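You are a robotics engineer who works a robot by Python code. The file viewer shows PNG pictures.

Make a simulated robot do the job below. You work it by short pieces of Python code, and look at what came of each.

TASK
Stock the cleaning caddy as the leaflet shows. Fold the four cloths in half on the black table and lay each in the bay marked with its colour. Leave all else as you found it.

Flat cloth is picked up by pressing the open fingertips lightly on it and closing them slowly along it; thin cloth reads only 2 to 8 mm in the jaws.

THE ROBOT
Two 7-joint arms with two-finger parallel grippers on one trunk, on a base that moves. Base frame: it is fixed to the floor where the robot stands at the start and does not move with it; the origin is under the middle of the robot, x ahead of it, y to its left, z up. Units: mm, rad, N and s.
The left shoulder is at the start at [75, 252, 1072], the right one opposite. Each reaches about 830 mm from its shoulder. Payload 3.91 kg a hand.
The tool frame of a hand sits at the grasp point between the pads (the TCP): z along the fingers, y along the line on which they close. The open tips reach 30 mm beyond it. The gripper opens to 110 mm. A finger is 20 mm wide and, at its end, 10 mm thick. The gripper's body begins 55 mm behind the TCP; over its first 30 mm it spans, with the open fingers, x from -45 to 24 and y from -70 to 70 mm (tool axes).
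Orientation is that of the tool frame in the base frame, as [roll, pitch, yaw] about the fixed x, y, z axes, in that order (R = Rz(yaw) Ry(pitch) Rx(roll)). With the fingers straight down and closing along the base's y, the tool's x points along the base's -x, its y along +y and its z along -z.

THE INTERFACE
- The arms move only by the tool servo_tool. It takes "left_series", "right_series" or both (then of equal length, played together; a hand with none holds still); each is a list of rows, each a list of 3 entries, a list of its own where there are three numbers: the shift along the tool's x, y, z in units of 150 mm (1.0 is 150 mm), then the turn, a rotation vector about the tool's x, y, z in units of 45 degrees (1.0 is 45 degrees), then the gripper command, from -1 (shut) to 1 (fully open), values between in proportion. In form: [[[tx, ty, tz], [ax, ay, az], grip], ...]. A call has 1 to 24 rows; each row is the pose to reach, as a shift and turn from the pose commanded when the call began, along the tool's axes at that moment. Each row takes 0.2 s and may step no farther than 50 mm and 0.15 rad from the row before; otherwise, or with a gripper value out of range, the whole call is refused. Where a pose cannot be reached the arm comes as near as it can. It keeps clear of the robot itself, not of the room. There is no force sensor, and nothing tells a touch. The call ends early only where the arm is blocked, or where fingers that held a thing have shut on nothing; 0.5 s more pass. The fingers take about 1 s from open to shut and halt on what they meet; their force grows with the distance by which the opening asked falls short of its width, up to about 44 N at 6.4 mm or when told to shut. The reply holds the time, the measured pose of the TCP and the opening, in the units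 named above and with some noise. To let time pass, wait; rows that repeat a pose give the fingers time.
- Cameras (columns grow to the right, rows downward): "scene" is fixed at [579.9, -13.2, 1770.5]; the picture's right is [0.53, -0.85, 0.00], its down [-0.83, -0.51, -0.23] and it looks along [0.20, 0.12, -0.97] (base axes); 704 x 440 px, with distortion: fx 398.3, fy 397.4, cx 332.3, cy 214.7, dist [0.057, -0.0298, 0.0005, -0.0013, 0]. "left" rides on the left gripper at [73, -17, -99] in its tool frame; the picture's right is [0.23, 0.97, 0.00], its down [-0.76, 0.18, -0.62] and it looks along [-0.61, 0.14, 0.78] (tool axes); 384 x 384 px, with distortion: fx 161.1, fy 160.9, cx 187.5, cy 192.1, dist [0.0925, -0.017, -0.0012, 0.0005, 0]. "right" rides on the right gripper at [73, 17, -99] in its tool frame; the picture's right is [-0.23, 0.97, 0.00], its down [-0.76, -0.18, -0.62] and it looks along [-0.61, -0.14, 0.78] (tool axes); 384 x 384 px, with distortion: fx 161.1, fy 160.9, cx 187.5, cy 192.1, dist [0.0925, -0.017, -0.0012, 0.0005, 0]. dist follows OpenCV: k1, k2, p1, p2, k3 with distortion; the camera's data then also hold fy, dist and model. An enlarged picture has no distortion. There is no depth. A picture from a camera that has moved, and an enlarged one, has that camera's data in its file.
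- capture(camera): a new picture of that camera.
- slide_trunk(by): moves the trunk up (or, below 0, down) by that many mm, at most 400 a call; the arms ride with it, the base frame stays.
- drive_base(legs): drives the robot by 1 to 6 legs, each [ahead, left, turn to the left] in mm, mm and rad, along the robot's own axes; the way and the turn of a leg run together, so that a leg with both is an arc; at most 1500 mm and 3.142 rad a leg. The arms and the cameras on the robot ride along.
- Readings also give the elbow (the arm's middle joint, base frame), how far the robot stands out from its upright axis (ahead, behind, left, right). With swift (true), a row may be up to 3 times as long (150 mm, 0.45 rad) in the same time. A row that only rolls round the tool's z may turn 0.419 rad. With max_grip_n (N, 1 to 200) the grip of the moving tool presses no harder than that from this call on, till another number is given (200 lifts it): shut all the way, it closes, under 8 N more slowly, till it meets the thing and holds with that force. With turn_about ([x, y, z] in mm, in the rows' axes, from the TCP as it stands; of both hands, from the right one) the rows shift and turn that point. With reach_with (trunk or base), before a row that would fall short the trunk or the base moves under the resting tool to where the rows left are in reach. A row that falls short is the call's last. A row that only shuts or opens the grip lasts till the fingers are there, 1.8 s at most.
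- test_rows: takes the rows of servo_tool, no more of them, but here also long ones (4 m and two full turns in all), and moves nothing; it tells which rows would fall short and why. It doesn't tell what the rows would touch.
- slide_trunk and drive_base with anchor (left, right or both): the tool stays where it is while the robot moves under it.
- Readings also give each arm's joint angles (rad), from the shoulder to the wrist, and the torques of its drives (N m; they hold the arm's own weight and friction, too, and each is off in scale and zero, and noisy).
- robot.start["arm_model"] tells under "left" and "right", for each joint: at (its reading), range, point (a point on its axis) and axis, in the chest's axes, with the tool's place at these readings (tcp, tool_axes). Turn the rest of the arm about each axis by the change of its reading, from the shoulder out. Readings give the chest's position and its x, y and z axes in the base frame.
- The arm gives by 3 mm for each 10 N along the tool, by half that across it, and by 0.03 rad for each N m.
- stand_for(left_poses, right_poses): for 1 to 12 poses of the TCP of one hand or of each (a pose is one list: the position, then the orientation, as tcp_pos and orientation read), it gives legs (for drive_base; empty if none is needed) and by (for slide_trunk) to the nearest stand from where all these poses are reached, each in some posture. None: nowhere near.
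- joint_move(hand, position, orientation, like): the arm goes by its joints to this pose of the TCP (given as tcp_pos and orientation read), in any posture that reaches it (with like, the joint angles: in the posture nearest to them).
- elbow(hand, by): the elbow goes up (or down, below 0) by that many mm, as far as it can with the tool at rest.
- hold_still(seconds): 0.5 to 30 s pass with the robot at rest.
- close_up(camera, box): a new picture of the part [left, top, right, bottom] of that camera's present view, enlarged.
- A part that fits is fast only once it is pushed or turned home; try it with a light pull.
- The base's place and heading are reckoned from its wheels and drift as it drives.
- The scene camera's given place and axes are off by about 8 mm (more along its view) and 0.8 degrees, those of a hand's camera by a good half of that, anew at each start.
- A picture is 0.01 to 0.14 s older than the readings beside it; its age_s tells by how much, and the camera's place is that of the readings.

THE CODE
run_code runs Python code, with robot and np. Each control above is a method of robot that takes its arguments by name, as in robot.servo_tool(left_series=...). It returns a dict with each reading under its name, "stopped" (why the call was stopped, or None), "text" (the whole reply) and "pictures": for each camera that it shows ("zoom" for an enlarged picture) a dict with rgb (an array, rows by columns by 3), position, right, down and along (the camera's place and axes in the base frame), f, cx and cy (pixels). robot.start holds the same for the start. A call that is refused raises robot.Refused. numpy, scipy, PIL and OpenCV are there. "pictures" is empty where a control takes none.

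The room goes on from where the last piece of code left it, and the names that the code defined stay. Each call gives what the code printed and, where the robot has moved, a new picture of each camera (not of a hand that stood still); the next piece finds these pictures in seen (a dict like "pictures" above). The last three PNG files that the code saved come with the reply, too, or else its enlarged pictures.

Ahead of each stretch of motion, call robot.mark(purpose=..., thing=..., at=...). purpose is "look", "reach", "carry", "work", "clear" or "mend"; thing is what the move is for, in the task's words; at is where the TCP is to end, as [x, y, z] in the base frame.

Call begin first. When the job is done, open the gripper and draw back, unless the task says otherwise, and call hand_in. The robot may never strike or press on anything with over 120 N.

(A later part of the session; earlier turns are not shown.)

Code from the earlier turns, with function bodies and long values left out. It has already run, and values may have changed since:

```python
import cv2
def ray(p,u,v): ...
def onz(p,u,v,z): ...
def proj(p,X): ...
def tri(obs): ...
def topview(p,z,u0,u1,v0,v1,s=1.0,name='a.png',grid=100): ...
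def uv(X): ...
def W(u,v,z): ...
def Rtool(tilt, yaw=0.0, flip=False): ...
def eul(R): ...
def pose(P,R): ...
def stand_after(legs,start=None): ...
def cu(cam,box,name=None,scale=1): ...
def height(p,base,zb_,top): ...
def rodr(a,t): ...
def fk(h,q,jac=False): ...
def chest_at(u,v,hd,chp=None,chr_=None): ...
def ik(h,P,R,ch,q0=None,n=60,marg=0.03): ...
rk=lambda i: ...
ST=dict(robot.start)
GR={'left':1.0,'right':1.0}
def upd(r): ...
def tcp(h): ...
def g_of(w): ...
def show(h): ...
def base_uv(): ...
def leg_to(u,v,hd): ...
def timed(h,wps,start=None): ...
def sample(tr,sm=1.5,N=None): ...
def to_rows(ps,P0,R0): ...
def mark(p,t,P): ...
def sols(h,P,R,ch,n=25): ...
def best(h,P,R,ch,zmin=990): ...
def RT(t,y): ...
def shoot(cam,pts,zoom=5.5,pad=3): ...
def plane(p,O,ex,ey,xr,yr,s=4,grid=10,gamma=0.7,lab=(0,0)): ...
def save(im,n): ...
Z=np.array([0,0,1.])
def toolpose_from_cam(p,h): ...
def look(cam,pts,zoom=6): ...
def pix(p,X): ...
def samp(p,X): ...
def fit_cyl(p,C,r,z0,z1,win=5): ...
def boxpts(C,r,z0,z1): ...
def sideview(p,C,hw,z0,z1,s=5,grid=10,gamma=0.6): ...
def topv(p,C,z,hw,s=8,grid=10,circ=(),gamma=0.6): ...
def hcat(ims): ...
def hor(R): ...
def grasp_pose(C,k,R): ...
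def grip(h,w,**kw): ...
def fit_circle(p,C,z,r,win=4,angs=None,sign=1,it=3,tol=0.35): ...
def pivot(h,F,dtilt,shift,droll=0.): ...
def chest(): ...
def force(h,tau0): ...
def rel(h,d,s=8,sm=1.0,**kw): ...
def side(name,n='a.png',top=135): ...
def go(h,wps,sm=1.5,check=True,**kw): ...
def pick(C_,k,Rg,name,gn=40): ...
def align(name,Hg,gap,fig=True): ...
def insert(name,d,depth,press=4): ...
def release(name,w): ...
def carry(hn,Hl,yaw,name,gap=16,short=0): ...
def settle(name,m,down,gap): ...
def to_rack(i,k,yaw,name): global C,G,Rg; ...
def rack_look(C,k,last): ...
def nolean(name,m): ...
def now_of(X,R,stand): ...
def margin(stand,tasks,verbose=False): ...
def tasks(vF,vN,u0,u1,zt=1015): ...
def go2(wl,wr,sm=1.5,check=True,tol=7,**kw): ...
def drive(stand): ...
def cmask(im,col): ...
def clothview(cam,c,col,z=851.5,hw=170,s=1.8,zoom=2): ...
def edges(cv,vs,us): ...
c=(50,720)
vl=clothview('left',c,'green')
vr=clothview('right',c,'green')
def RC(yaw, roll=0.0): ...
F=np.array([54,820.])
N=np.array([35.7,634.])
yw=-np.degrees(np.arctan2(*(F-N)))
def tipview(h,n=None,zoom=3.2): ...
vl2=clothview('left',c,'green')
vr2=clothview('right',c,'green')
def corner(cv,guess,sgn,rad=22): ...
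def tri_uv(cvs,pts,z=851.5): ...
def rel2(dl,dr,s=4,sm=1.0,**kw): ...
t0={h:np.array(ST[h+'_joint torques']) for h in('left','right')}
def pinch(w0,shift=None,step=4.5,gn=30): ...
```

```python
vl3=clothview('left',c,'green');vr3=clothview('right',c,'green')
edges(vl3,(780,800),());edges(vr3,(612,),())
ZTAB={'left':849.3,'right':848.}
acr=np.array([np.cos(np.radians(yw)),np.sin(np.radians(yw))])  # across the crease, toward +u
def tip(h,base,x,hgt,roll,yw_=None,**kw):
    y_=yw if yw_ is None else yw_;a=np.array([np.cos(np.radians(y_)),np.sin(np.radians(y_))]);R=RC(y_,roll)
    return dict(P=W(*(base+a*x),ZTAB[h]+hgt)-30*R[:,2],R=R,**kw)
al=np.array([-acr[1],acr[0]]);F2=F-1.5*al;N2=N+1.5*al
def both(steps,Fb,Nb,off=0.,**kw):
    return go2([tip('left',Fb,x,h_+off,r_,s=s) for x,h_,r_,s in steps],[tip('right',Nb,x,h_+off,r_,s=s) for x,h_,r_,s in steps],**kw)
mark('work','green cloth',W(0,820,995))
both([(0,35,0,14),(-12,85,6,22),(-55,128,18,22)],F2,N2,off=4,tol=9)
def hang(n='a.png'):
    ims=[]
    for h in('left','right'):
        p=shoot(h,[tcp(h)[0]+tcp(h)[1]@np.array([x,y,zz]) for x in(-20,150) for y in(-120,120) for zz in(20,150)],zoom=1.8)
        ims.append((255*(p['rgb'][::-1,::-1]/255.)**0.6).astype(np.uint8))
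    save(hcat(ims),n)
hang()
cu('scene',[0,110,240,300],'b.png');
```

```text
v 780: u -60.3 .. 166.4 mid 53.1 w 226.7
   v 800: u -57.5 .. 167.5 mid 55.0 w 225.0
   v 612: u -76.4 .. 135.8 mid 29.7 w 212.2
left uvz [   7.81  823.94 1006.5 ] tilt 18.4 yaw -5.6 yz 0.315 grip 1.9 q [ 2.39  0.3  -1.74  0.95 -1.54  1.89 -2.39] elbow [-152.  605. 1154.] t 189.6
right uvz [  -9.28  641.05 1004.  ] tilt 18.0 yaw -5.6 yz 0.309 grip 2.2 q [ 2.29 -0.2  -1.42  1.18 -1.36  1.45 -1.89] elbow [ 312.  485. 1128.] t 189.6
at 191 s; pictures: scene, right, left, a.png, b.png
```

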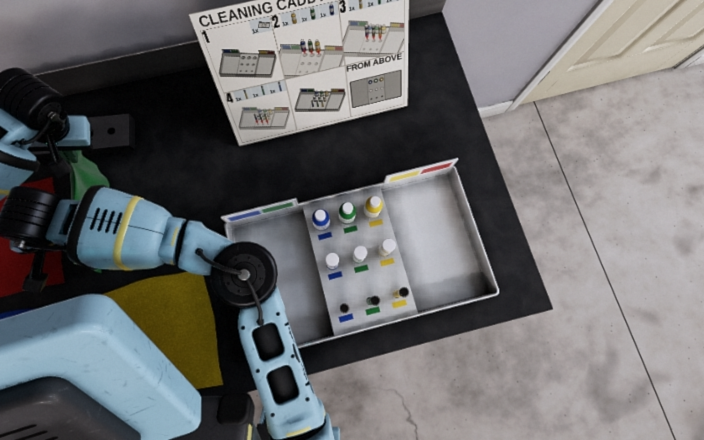

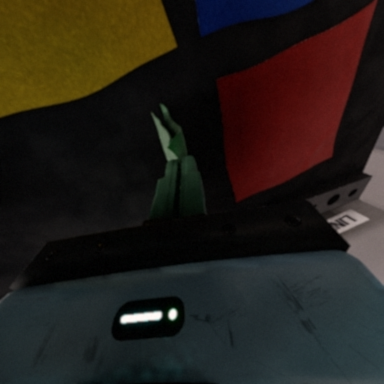

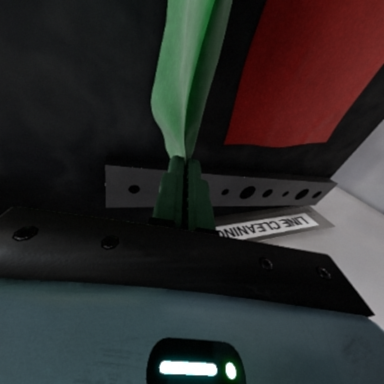

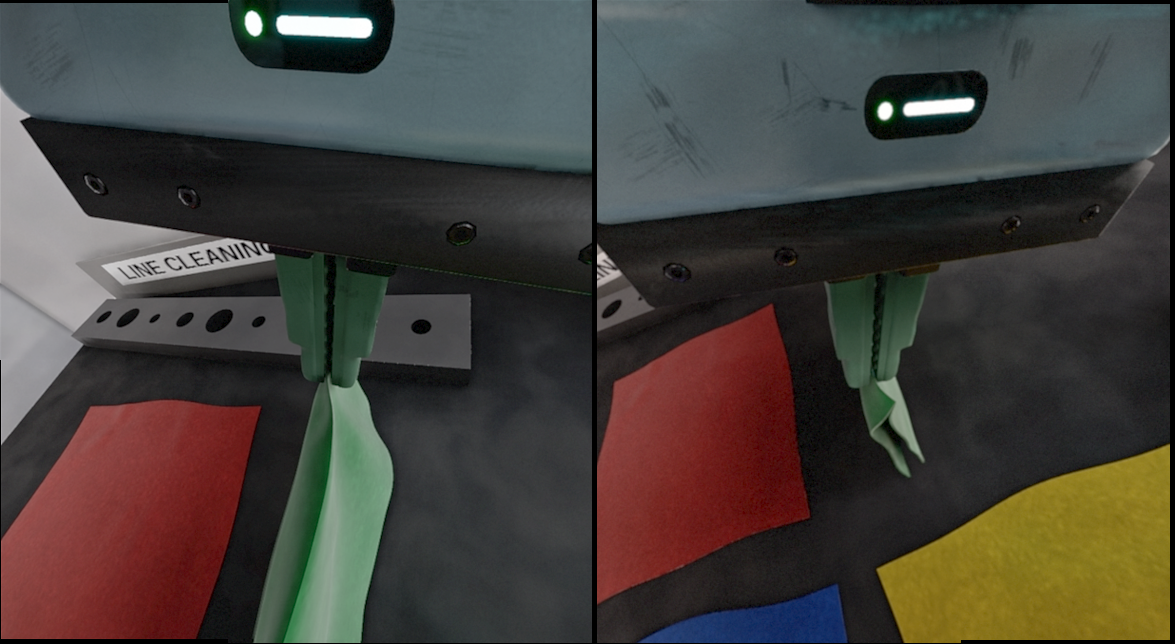

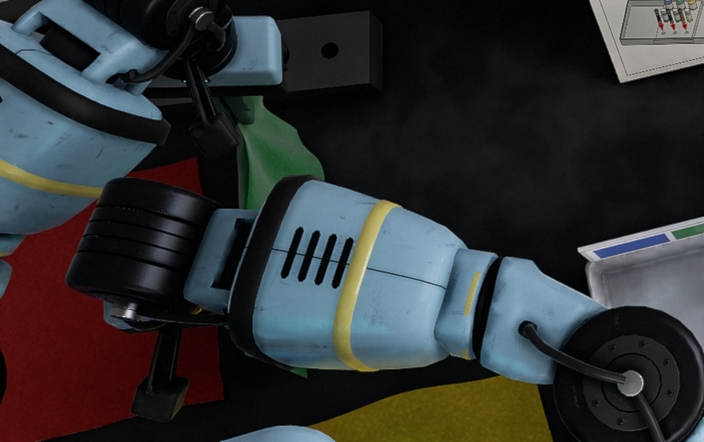

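```python
c2=(10,730)
a=clothview('left',c2,'green',z=866);b=clothview('right',c2,'green',z=866);s_=clothview('scene',c2,'green',z=866)
save(hcat([a['im'],b['im'],s_['im']]),'a.png')
for h in('left','right'):
    P,R=tcp(h);print(h,'tip',uv(P+30*R[:,2]),'cam',uv(P+R@np.array([73,-17 if h=='left' else 17,-99])))
```

```text
left tip [ -1.62 824.57 978.03] cam [  48.16  747.62 1095.75]
right tip [-18.53 641.85 975.47] cam [  -1.85  567.3  1103.62]
at 191 s; pictures: a.png
```

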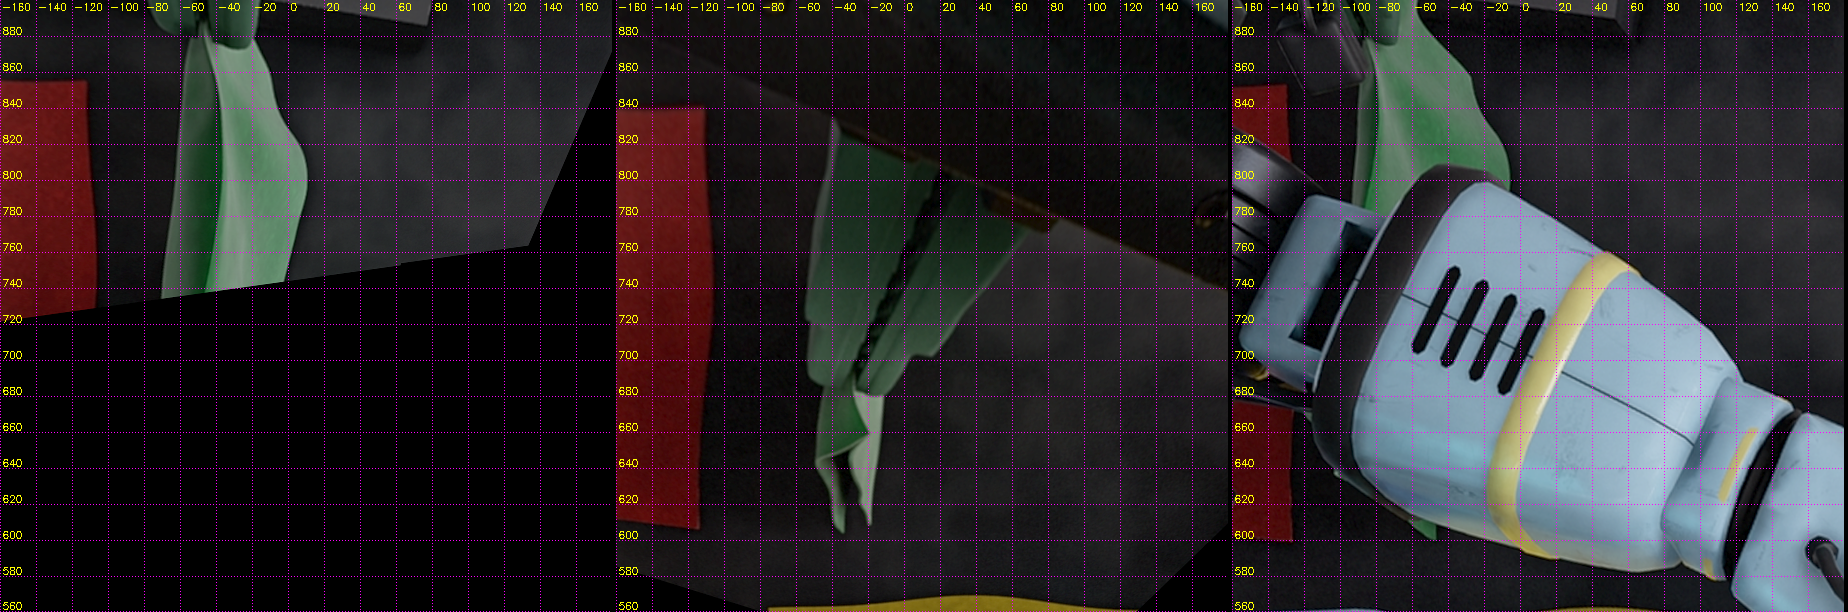

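```python
mark('work','green cloth',W(142,812,888))
both([(-48,113,18,16),(-15,103,18,20),(25,82,17,22),(58,50,16,22),(76,22,16,18),(82,10,16,10)],F2,N2,sm=1.2)
c2=(80,725)
a=clothview('left',c2,'green',z=853);b=clothview('right',c2,'green',z=853);s_=clothview('scene',c2,'green',z=853)
save(hcat([a['im'],b['im'],s_['im']]),'a.png');hang('b.png')
```

```text
left uvz [144.94 810.08 887.6 ] tilt 16.0 yaw -5.7 yz 0.276 grip 1.9 q [ 2.19 -0.11 -1.82  0.52 -1.52  1.69 -2.38] elbow [ -17.  583. 1084.] t 194.0
right uvz [125.56 626.1  887.  ] tilt 16.1 yaw -5.5 yz 0.278 grip 2.2 q [ 2.11  0.21 -1.55  1.61 -1.5   1.32 -1.91] elbow [ 446.  468. 1066.] t 194.0
at 194 s; pictures: scene, right, left, a.png, b.png
```

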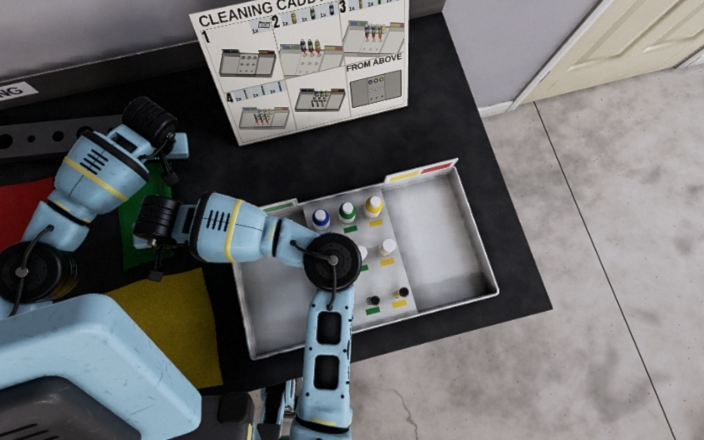

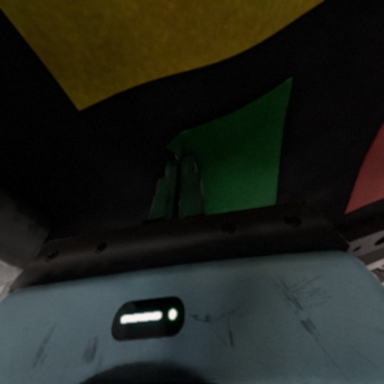

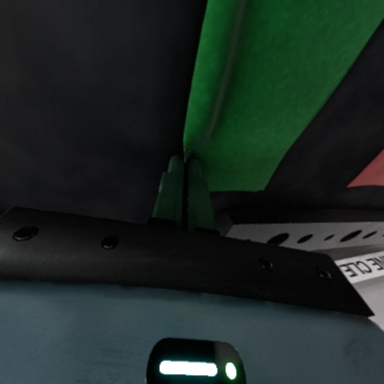

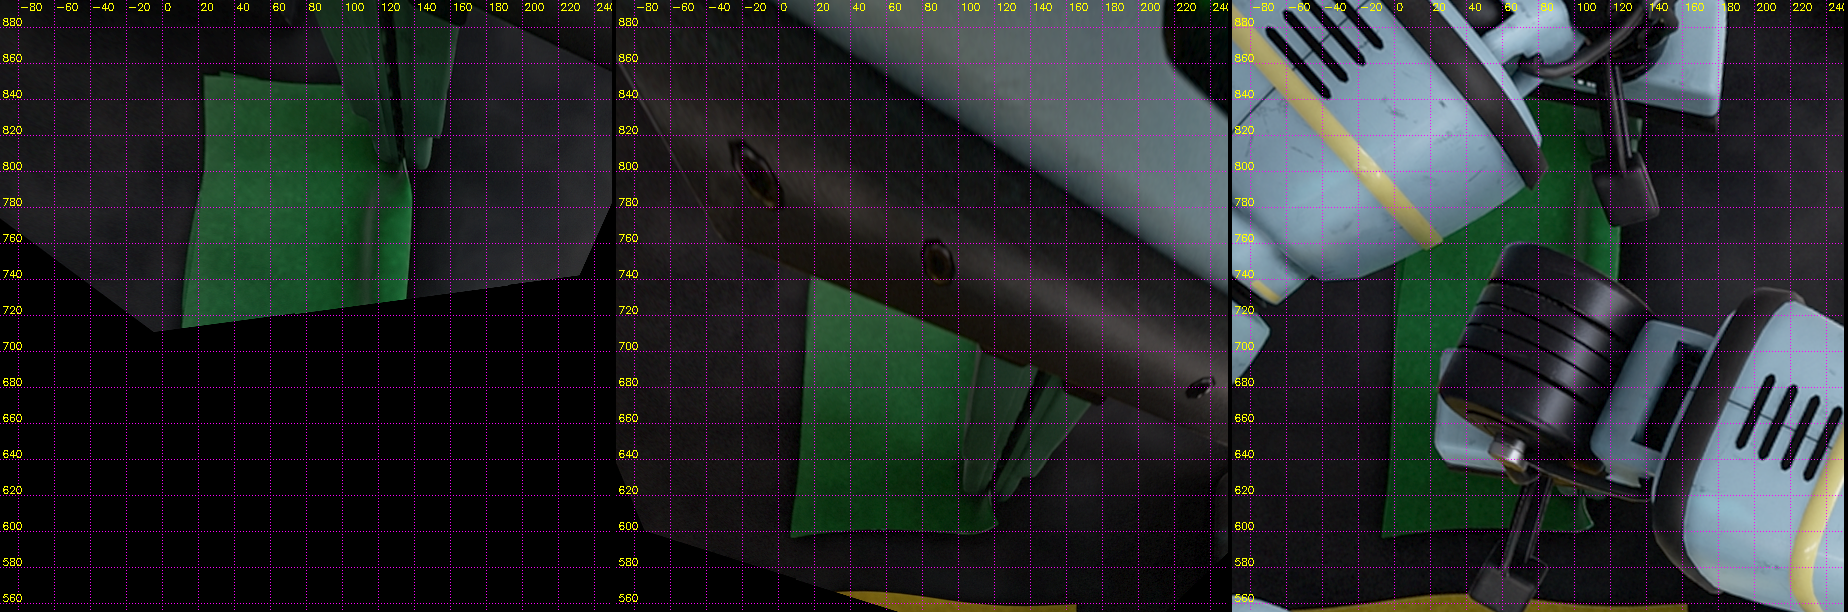

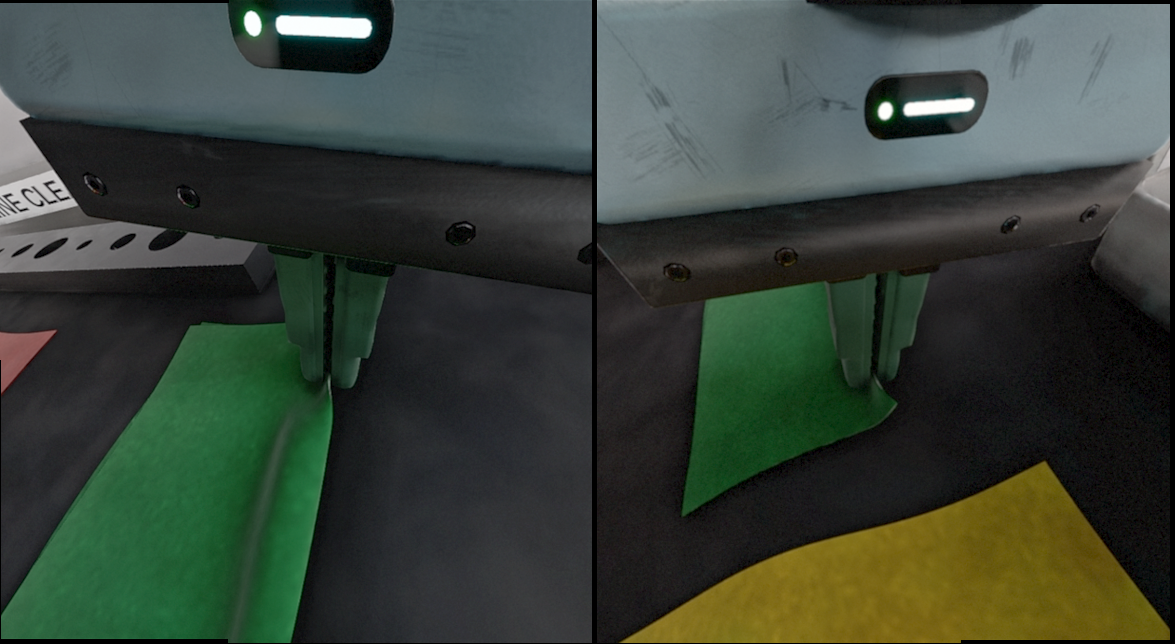

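```python
def grip2(w,**kw):
    g=-1. if w<=0 else g_of(w)
    r=upd(robot.servo_tool(left_series=[[[0,0,0],[0,0,0],g]],right_series=[[[0,0,0],[0,0,0],g]],**kw));GR['left']=GR['right']=g;return r
mark('clear','green cloth',W(135,812,898))
grip2(31)
both([(84,18,10,8),(81,20,0,8)],F2,N2,sm=1.0)
a=clothview('left',c2,'green',z=853);b=clothview('right',c2,'green',z=850)
save(hcat([a['im'],b['im']]),'a.png');hang('b.png')
```

```text
left uvz [134.34 810.44 899.9 ] tilt 0.2 yaw -5.7 yz -0.004 grip 31.0 q [ 2.21  0.15 -1.69  0.87 -1.44  1.54 -2.28] elbow [-101.  610. 1094.] t 196.2
right uvz [117.33 628.19 898.1 ] tilt 0.2 yaw -5.6 yz -0.002 grip 31.3 q [ 2.21  0.03 -1.63  1.46 -1.48  1.53 -1.87] elbow [ 389.  483. 1098.] t 196.2
at 196 s; pictures: scene, right, left, a.png, b.png
```

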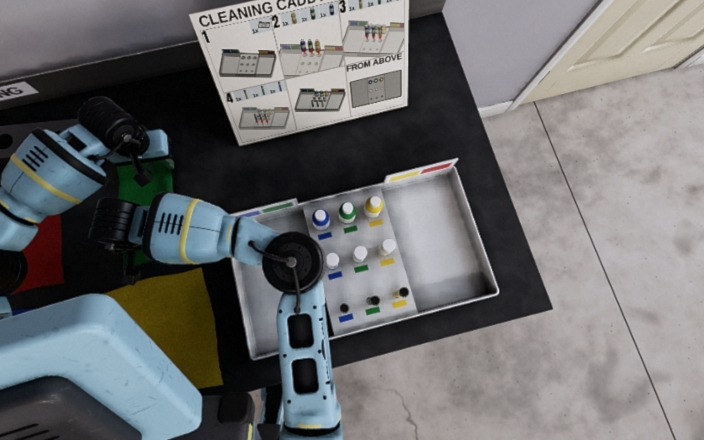

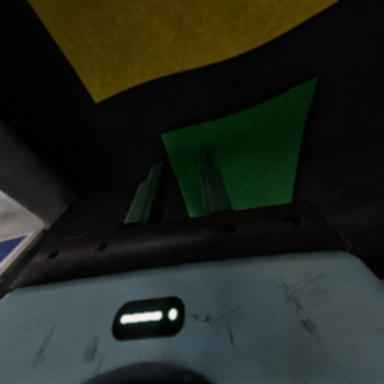

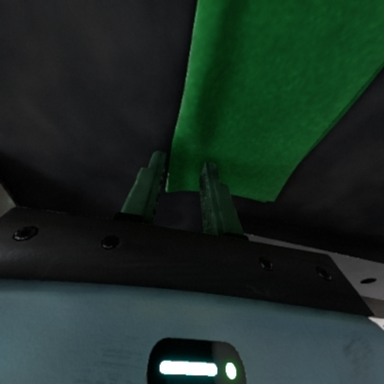

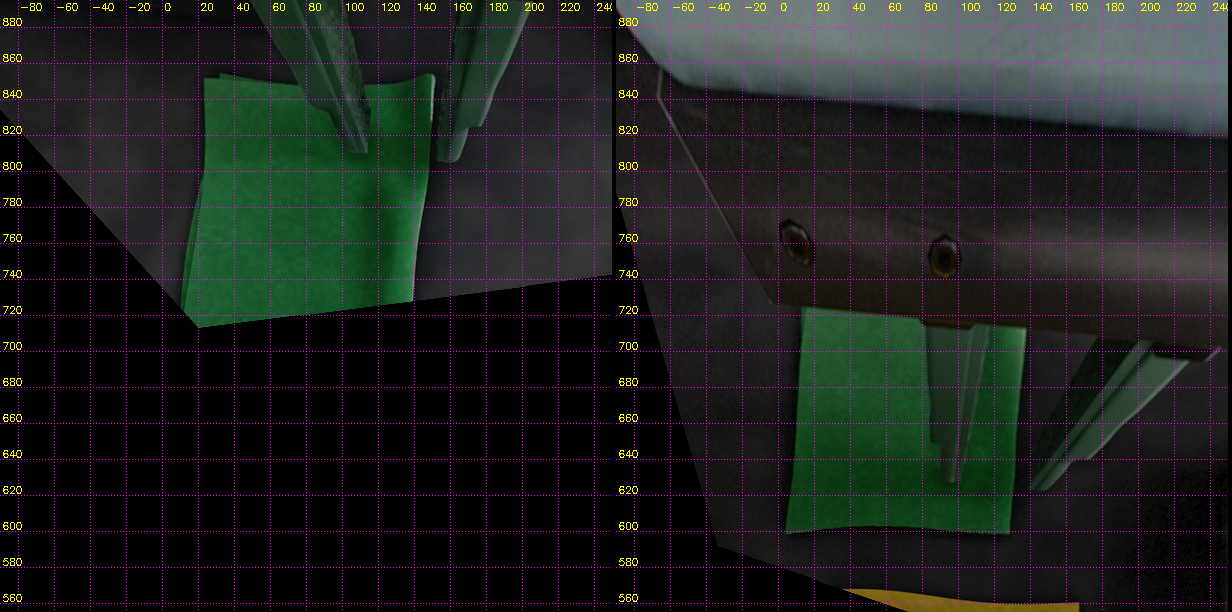

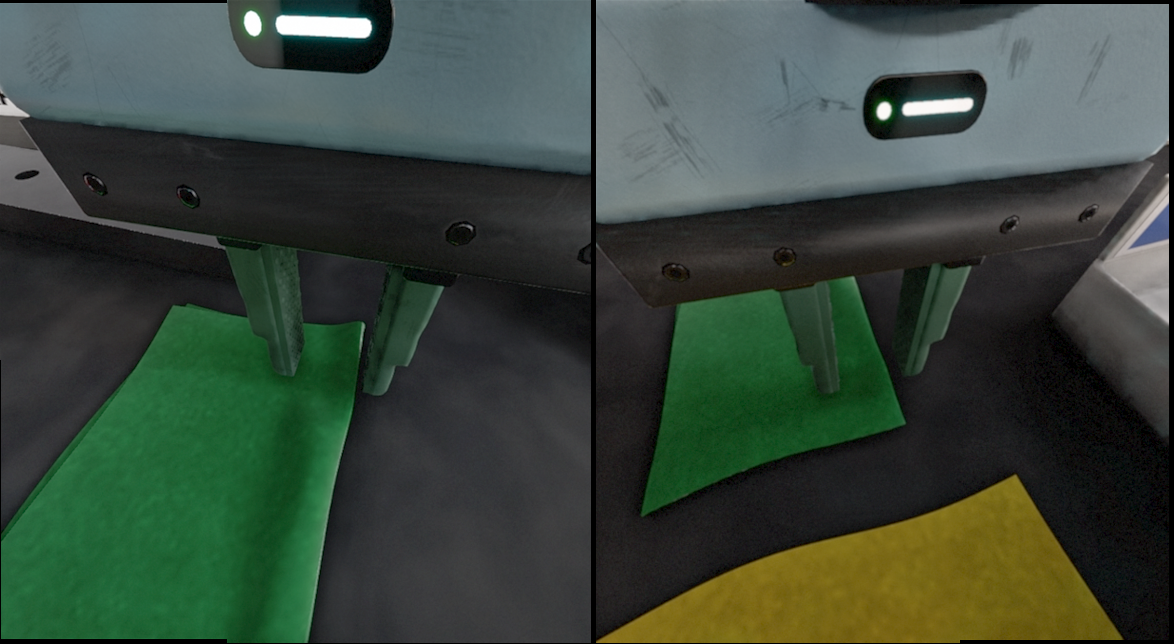

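```python
mark('reach','green cloth',W(135,812,880))
both([(81,4,3,10),(81,-2.5,3,5)],F2,N2,sm=1.0,check=False)
r=pinch(31,shift=-W(*acr,0),step=3.6)
save(hcat([tipview('left'),tipview('right')]),'a.png');hang('b.png')
```

```text
left uvz [136.11 810.62 879.4 ] tilt 3.1 yaw -5.2 yz 0.054 grip 31.0 q [ 2.18  0.11 -1.72  0.81 -1.47  1.54 -2.28] elbow [ -85.  606. 1085.] t 197.3
right uvz [116.6  626.93 877.4 ] tilt 2.6 yaw -5.8 yz 0.046 grip 31.3 q [ 2.17  0.06 -1.63  1.49 -1.51  1.47 -1.86] elbow [ 398.  482. 1083.] t 197.3
left uvz [124.3  810.65 879.6 ] tilt 3.0 yaw -5.7 yz 0.053 grip 2.5 q [ 2.18  0.15 -1.72  0.87 -1.47  1.54 -2.28] elbow [-100.  610. 1086.] t 199.4
right uvz [105.66 628.36 878.  ] tilt 2.9 yaw -5.9 yz 0.051 grip 7.4 q [ 2.17  0.02 -1.63  1.46 -1.51  1.47 -1.85] elbow [ 387.  485. 1083.] t 199.4
at 199 s; pictures: scene, right, left, a.png, b.png
```

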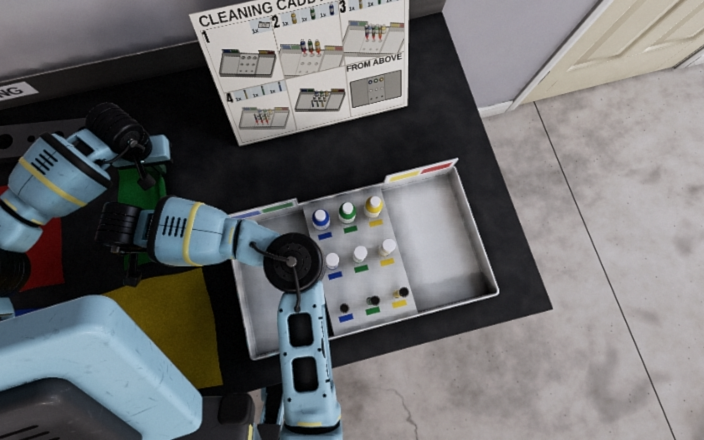

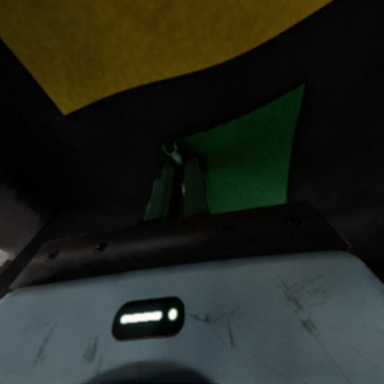

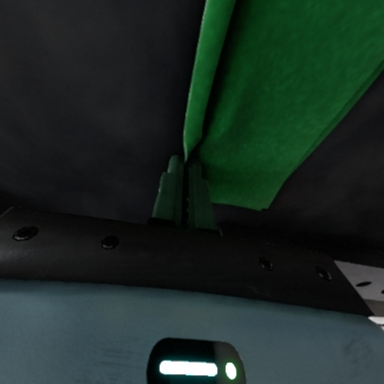

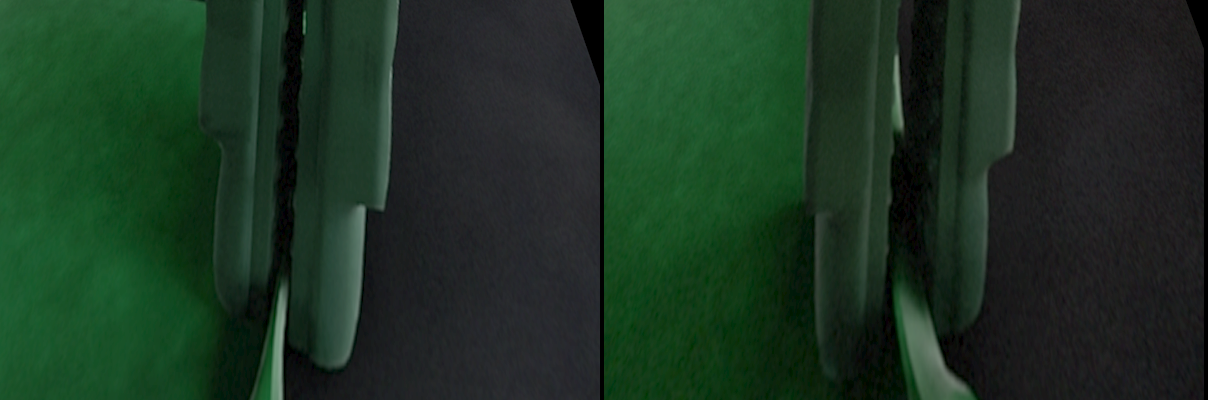

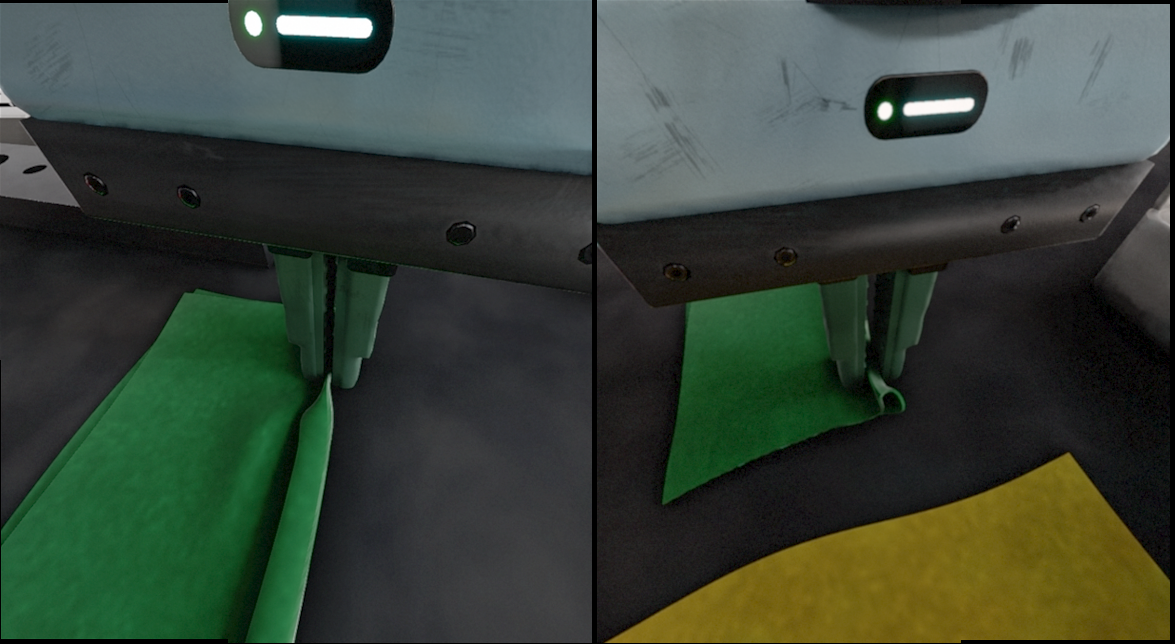

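```python
def tips_now():
    o={}
    for h in('left','right'):
        P,R=tcp(h);o[h]=uv(P+30*R[:,2])
    return o
T=tips_now();SP=np.linalg.norm((T['left']-T['right'])[:2]);print(T,SP)
def via_stand(w,stand):
    P,R=now_of(w['P'],w['R'],stand);return {**w,'P':P,'R':R}
def baypath(stand,steps,vF,vN):
    return ([via_stand(tip('left',np.array([0,vF]),u,h_,r_,yw_=0,s=s),stand) for u,h_,r_,s in steps],
            [via_stand(tip('right',np.array([0,vN]),u,h_,r_,yw_=0,s=s),stand) for u,h_,r_,s in steps])
Fb=T['left'][:2];Nb=T['right'][:2]
for st in ((350,40,-14),(330,60,-14),(300,60,-14),(300,40,-25)):
  for hc in (175,230):
    l0=[tip('left',Fb,-10,60,0,s=18),tip('left',Fb,-25,130,0,s=25)];r0=[tip('right',Nb,-10,60,0,s=18),tip('right',Nb,-25,130,0,s=25)]
    l,r=baypath(st,[(400,hc,-8,30),(403,110,-12,25),(293,12,-14,25)],570,570-SP)
    print(st,hc,end=' ');go2(l0+l,r0+r,test=True)
  ch=chest_at(st[0],st[1],np.radians(st[2]))
  for h,v in(('left',570),('right',570-SP)):
    for u,h_,r_ in ((400,230,-8),(403,110,-12),(293,12,-14)):
        w=tip(h,np.array([0,v]),u,h_,r_,yw_=0);q,e,el=ik(h,w['P'],w['R'],ch,ST[h+'_joint angles'],marg=-0.3);print('    ',h,u,h_,q,el.round(0))
```

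```text
{'left': array([122.73, 810.81, 849.64]), 'right': array([104.17, 628.64, 848.04])} 183.115001409045
(350, 40, -14) 175 22 rows; right hand would fall short: row 20, 21, 22 (row 20: the arm would meet the robot's body; short by 12.0 mm and 0.0 rad; no clear posture reaches the last pose from here; it does with the base 71.0 mm ahead and 71.0 to the left; it does with the tool turned by [0.0, 0.262, -0.052] rad about the base axes; with reach_with the robot looks for a place from which the rows are in reach)
(350, 40, -14) 230 25 rows; right hand would fall short: row 22, 23, 24 (row 22: the arm would meet the robot's body; short by 24.0 mm and 0.0 rad; no clear posture reaches the last pose from here; it does with the base 71.0 mm ahead and 71.0 to the left; it does with the tool turned by [0.0, 0.262, -0.052] rad about the base axes; with reach_with the robot looks for a place from which the rows are in reach)
     left 400 230 [ 2.53  0.41 -1.47  1.46 -1.19  1.73 -1.77] [  90.  482. 1199.]
     left 403 110 [ 2.34  0.52 -1.55  1.69 -1.34  1.47 -1.72] [  60.  496. 1137.]
     left 293 12 [ 2.19  0.87 -1.64  1.94 -1.48  1.3  -1.84] [ -49.  461. 1085.]
     right 400 230 [ 2.58  0.04 -1.32  1.69 -1.08  1.89 -1.63] [ 667.  344. 1227.]
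     right 403 110 [ 2.42  0.02 -1.51  1.86 -1.26  1.76 -1.54] [ 665.  368. 1170.]
     right 293 12 [ 2.26 -0.35 -1.66  1.55 -1.42  1.68 -1.5 ] [ 546.  378. 1110.]
(330, 60, -14) 175 23 rows; right hand would fall short: row 22, 23 (row 22: the arm would meet the robot's body; short by 9.0 mm and 0.0 rad; the last pose is in reach with the trunk moved by 50.0 mm; with reach_with the robot looks for a place from which the rows are in reach)
(330, 60, -14) 230 25 rows; right hand would fall short: row 23, 24 (row 23: the arm would meet the robot's body; short by 11.0 mm and 0.0 rad; the last pose is in reach with the trunk moved by 50.0 mm; with reach_with the robot looks for a place from which the rows are in reach)
     left 400 230 [ 2.53  0.37 -1.46  1.48 -1.18  1.71 -1.71] [  84.  502. 1202.]
     left 403 110 [ 2.34  0.47 -1.55  1.71 -1.35  1.46 -1.64] [  55.  518. 1139.]
     left 293 12 [ 2.19  0.83 -1.64  1.99 -1.5   1.29 -1.75] [ -58.  488. 1086.]
     right 400 230 [ 2.59  0.11 -1.31  1.8  -1.04  1.88 -1.58] [ 669.  358. 1228.]
     right 403 110 [ 2.42  0.08 -1.5   1.97 -1.24  1.75 -1.49] [ 666.  383. 1172.]
     right 293 12 [ 2.26 -0.29 -1.66  1.68 -1.42  1.67 -1.43] [ 546.  401. 1113.]
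(300, 60, -14) 175 23 rows; every row is in reach
(300, 60, -14) 230 26 rows; every row is in reach
     left 400 230 [ 2.53  0.28 -1.46  1.4  -1.2   1.71 -1.71] [  83.  502. 1204.]
     left 403 110 [ 2.34  0.38 -1.55  1.63 -1.35  1.45 -1.64] [  54.  521. 1140.]
     left 293 12 [ 2.19  0.74 -1.64  1.94 -1.5   1.28 -1.71] [ -61.  501. 1087.]
     right 400 230 [ 2.58  0.2  -1.31  1.86 -1.03  1.89 -1.61] [ 668.  349. 1227.]
     right 403 110 [ 2.42  0.17 -1.5   2.03 -1.24  1.75 -1.52] [ 666.  374. 1172.]
     right 293 12 [ 2.27 -0.2  -1.66  1.78 -1.42  1.67 -1.42] [ 545.  404. 1115.]
(300, 40, -25) 175 21 rows; right hand would fall short: row 18, 19, 20, 21 (row 18: the arm would meet the robot's body; short by 12.0 mm and 0.0 rad; no clear posture reaches the last pose from here; it does with the base 0.0 mm ahead and 100.0 to the left; it does with the tool turned by [0.14, 0.227, 0.0] rad about the base axes; with reach_with the robot looks for a place from which the rows are in reach)
(300, 40, -25) 230 25 rows; right hand would fall short: row 20, 21, 22, 23, 24 (row 20: the arm would meet the robot's body; short by 12.0 mm and 0.0 rad; no clear posture reaches the last pose from here; it does with the base 0.0 mm ahead and 100.0 to the left; it does with the tool turned by [0.14, 0.227, 0.0] rad about the base axes; with reach_with the robot looks for a place from which the rows are in reach)
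     left 400 230 [ 2.55  0.56 -1.49  1.56 -1.19  1.73 -1.63] [  81.  525. 1197.]
     left 403 110 [ 2.36  0.67 -1.57  1.79 -1.36  1.46 -1.58] [  52.  540. 1137.]
     left 293 12 [ 2.21  1.04 -1.66  2.07 -1.52  1.29 -1.69] [ -62.  506. 1085.]
     right 400 230 [ 2.58 -0.02 -1.33  1.63 -1.13  1.89 -1.84] [ 652.  284. 1226.]
     right 403 110 [ 2.42 -0.03 -1.51  1.8  -1.31  1.76 -1.74] [ 656.  307. 1170.]
     right 293 12 [ 2.27 -0.4  -1.66  1.55 -1.45  1.68 -1.65] [ 542.  334. 1112.]
at 199 s; pictures: scene
```

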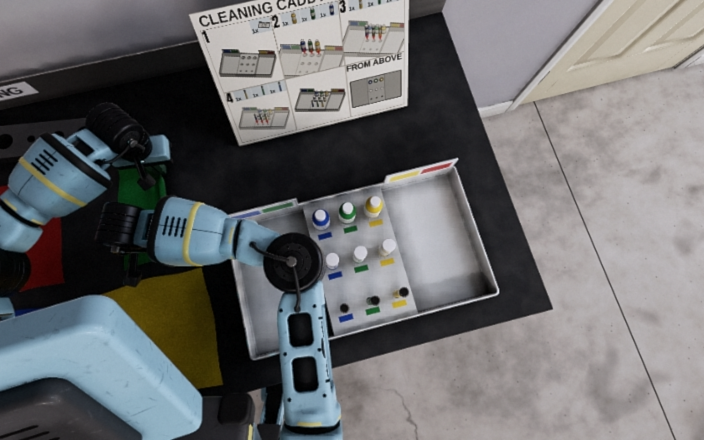

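```python
SL=(272,55,-12)
l,r=baypath(SL,[(388,228,-8,32)],570,570-SP)
l2,r2=baypath(SL,[(403,110,-12,25),(288,10,-14,25)],570,570-SP)
go2(l0+l+l2,r0+r+r2,test=True)
mark('carry','green cloth',W(290,570,890))
go2(l0+l,r0+r,tol=9)
hang('b.png')
assert min(ST['left_grip_width'],ST['right_grip_width'])>1.2
drive(SL)
c3=(340,480)
a=clothview('left',c3,'green',z=886,hw=180);b=clothview('right',c3,'green',z=886,hw=180);s_=clothview('scene',c3,'green',z=886,hw=180)
save(hcat([a['im'],b['im'],s_['im']]),'a.png');hang('c.png');print(tips_now())
```

```text
26 rows; every row is in reach
left uvz [ 197.02  657.48 1103.6 ] tilt 7.7 yaw -2.4 yz -0.134 grip 2.2 q [ 2.52  0.18 -1.48  1.28 -1.2   1.7  -1.76] elbow [-115.  585. 1204.] t 202.9
right uvz [ 188.92  475.03 1103.4 ] tilt 8.0 yaw -2.5 yz -0.139 grip 2.5 q [ 2.62  0.28 -1.38  1.9  -1.01  1.85 -1.65] elbow [ 460.  416. 1234.] t 202.9
base [275.78  57.54 -11.78] None
left uvz [ 388.93  571.73 1103.7 ] tilt 7.8 yaw 0.2 yz -0.135 grip 2.2 q [ 2.52  0.18 -1.48  1.28 -1.2   1.7  -1.76] elbow [  80.  486. 1204.] t 206.1
right uvz [ 388.68  389.47 1103.6 ] tilt 8.0 yaw 0.1 yz -0.139 grip 2.5 q [ 2.62  0.28 -1.38  1.9  -1.01  1.85 -1.65] elbow [ 662.  342. 1234.] t 206.1
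{'left': array([ 392.98,  571.65, 1073.98]), 'right': array([ 392.85,  389.39, 1073.89])}
at 207 s; pictures: scene, right, left, b.png, a.png, c.png
```

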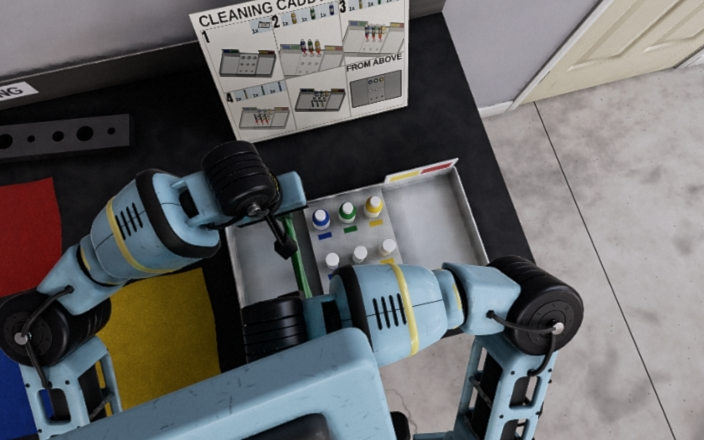

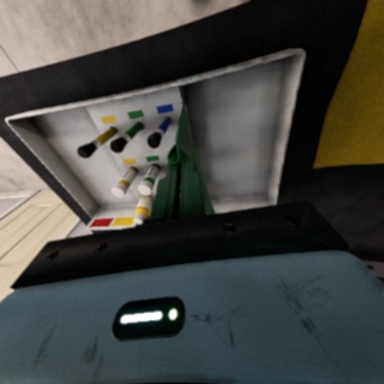

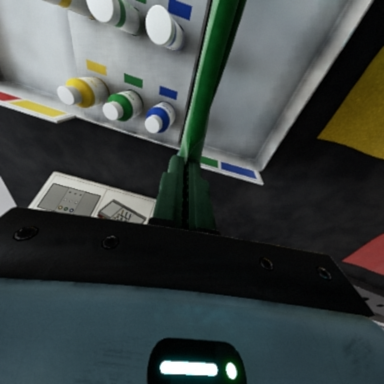

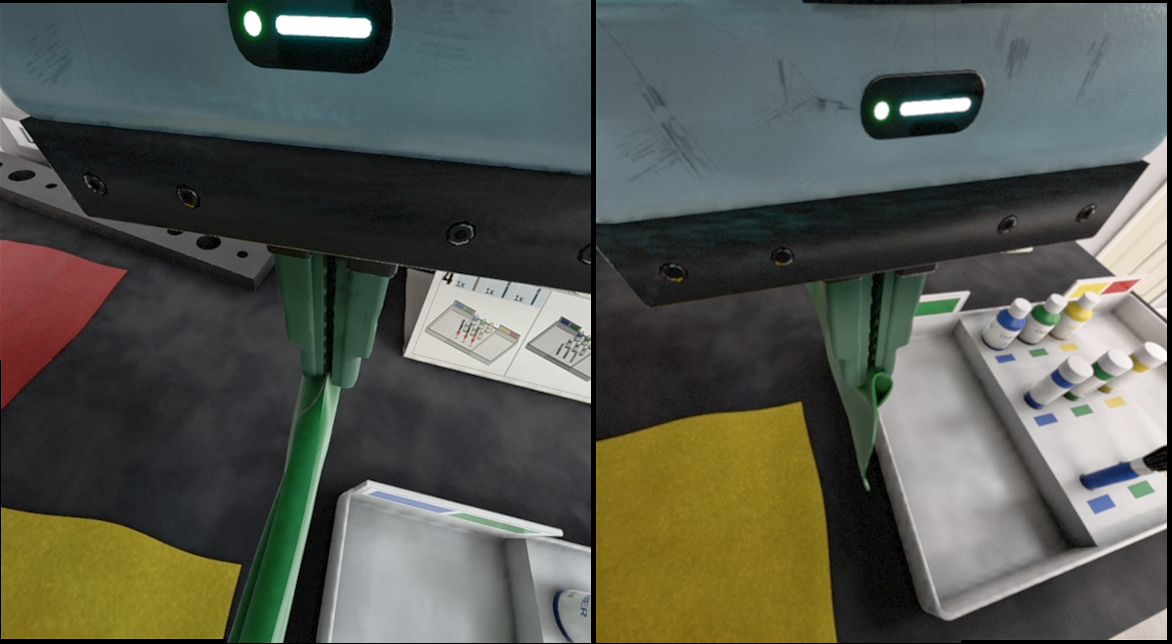

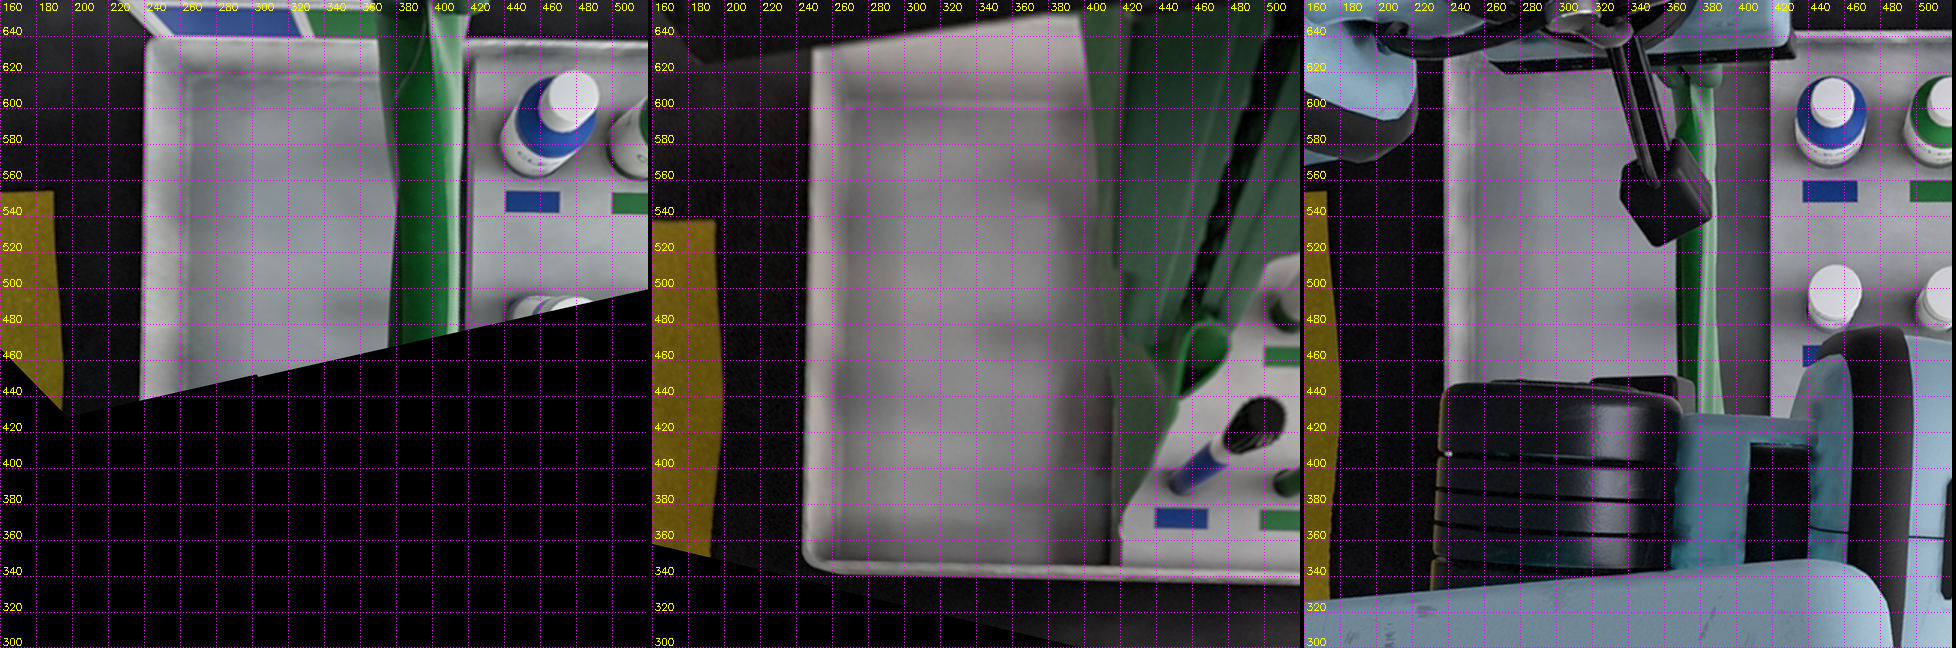

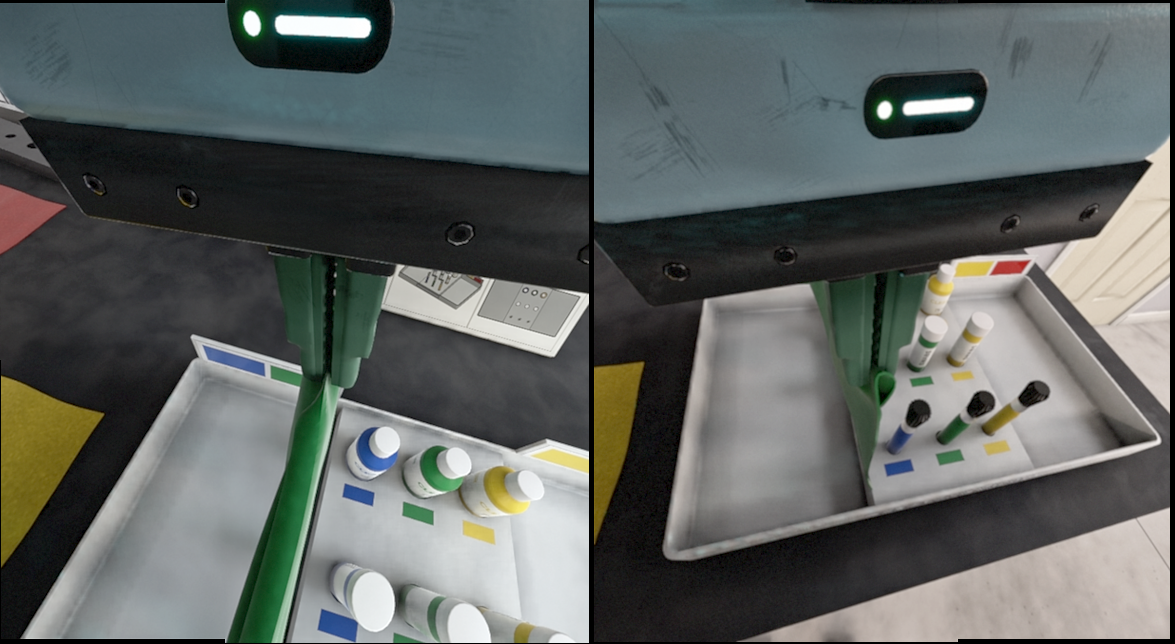

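```python
Fb=np.array([3.,567.5]);Nb=np.array([0.,567.5-182.3]);yw=0.
mark('carry','green cloth',W(290,567,892))
both([(402,150,-9,30),(404,124,-10,20),(398,112,-11,16),(377,98,-12,20),(345,74,-13,22),(315,44,-13,22),(300,23,-13,16),(295,13,-13,9)],Fb,Nb,sm=1.2)
a=clothview('left',c3,'green',z=856,hw=180);b=clothview('right',c3,'green',z=854,hw=180);s_=clothview('scene',c3,'green',z=856,hw=180)
save(hcat([a['im'],b['im'],s_['im']]),'a.png');hang('c.png');print(tips_now())
```

```text
left uvz [291.96 568.26 892.4 ] tilt 13.0 yaw -0.3 yz -0.226 grip 2.2 q [ 2.2   0.6  -1.65  1.83 -1.49  1.3  -1.71] elbow [ -52.  499. 1091.] t 211.3
right uvz [289.22 385.14 890.3 ] tilt 12.8 yaw -0.2 yz -0.222 grip 2.5 q [ 2.33 -0.09 -1.71  1.88 -1.38  1.58 -1.41] elbow [ 549.  405. 1136.] t 211.3
{'left': array([298.73, 568.16, 863.17]), 'right': array([295.87, 385.11, 861.05])}
at 211 s; pictures: scene, right, left, a.png, c.png
```

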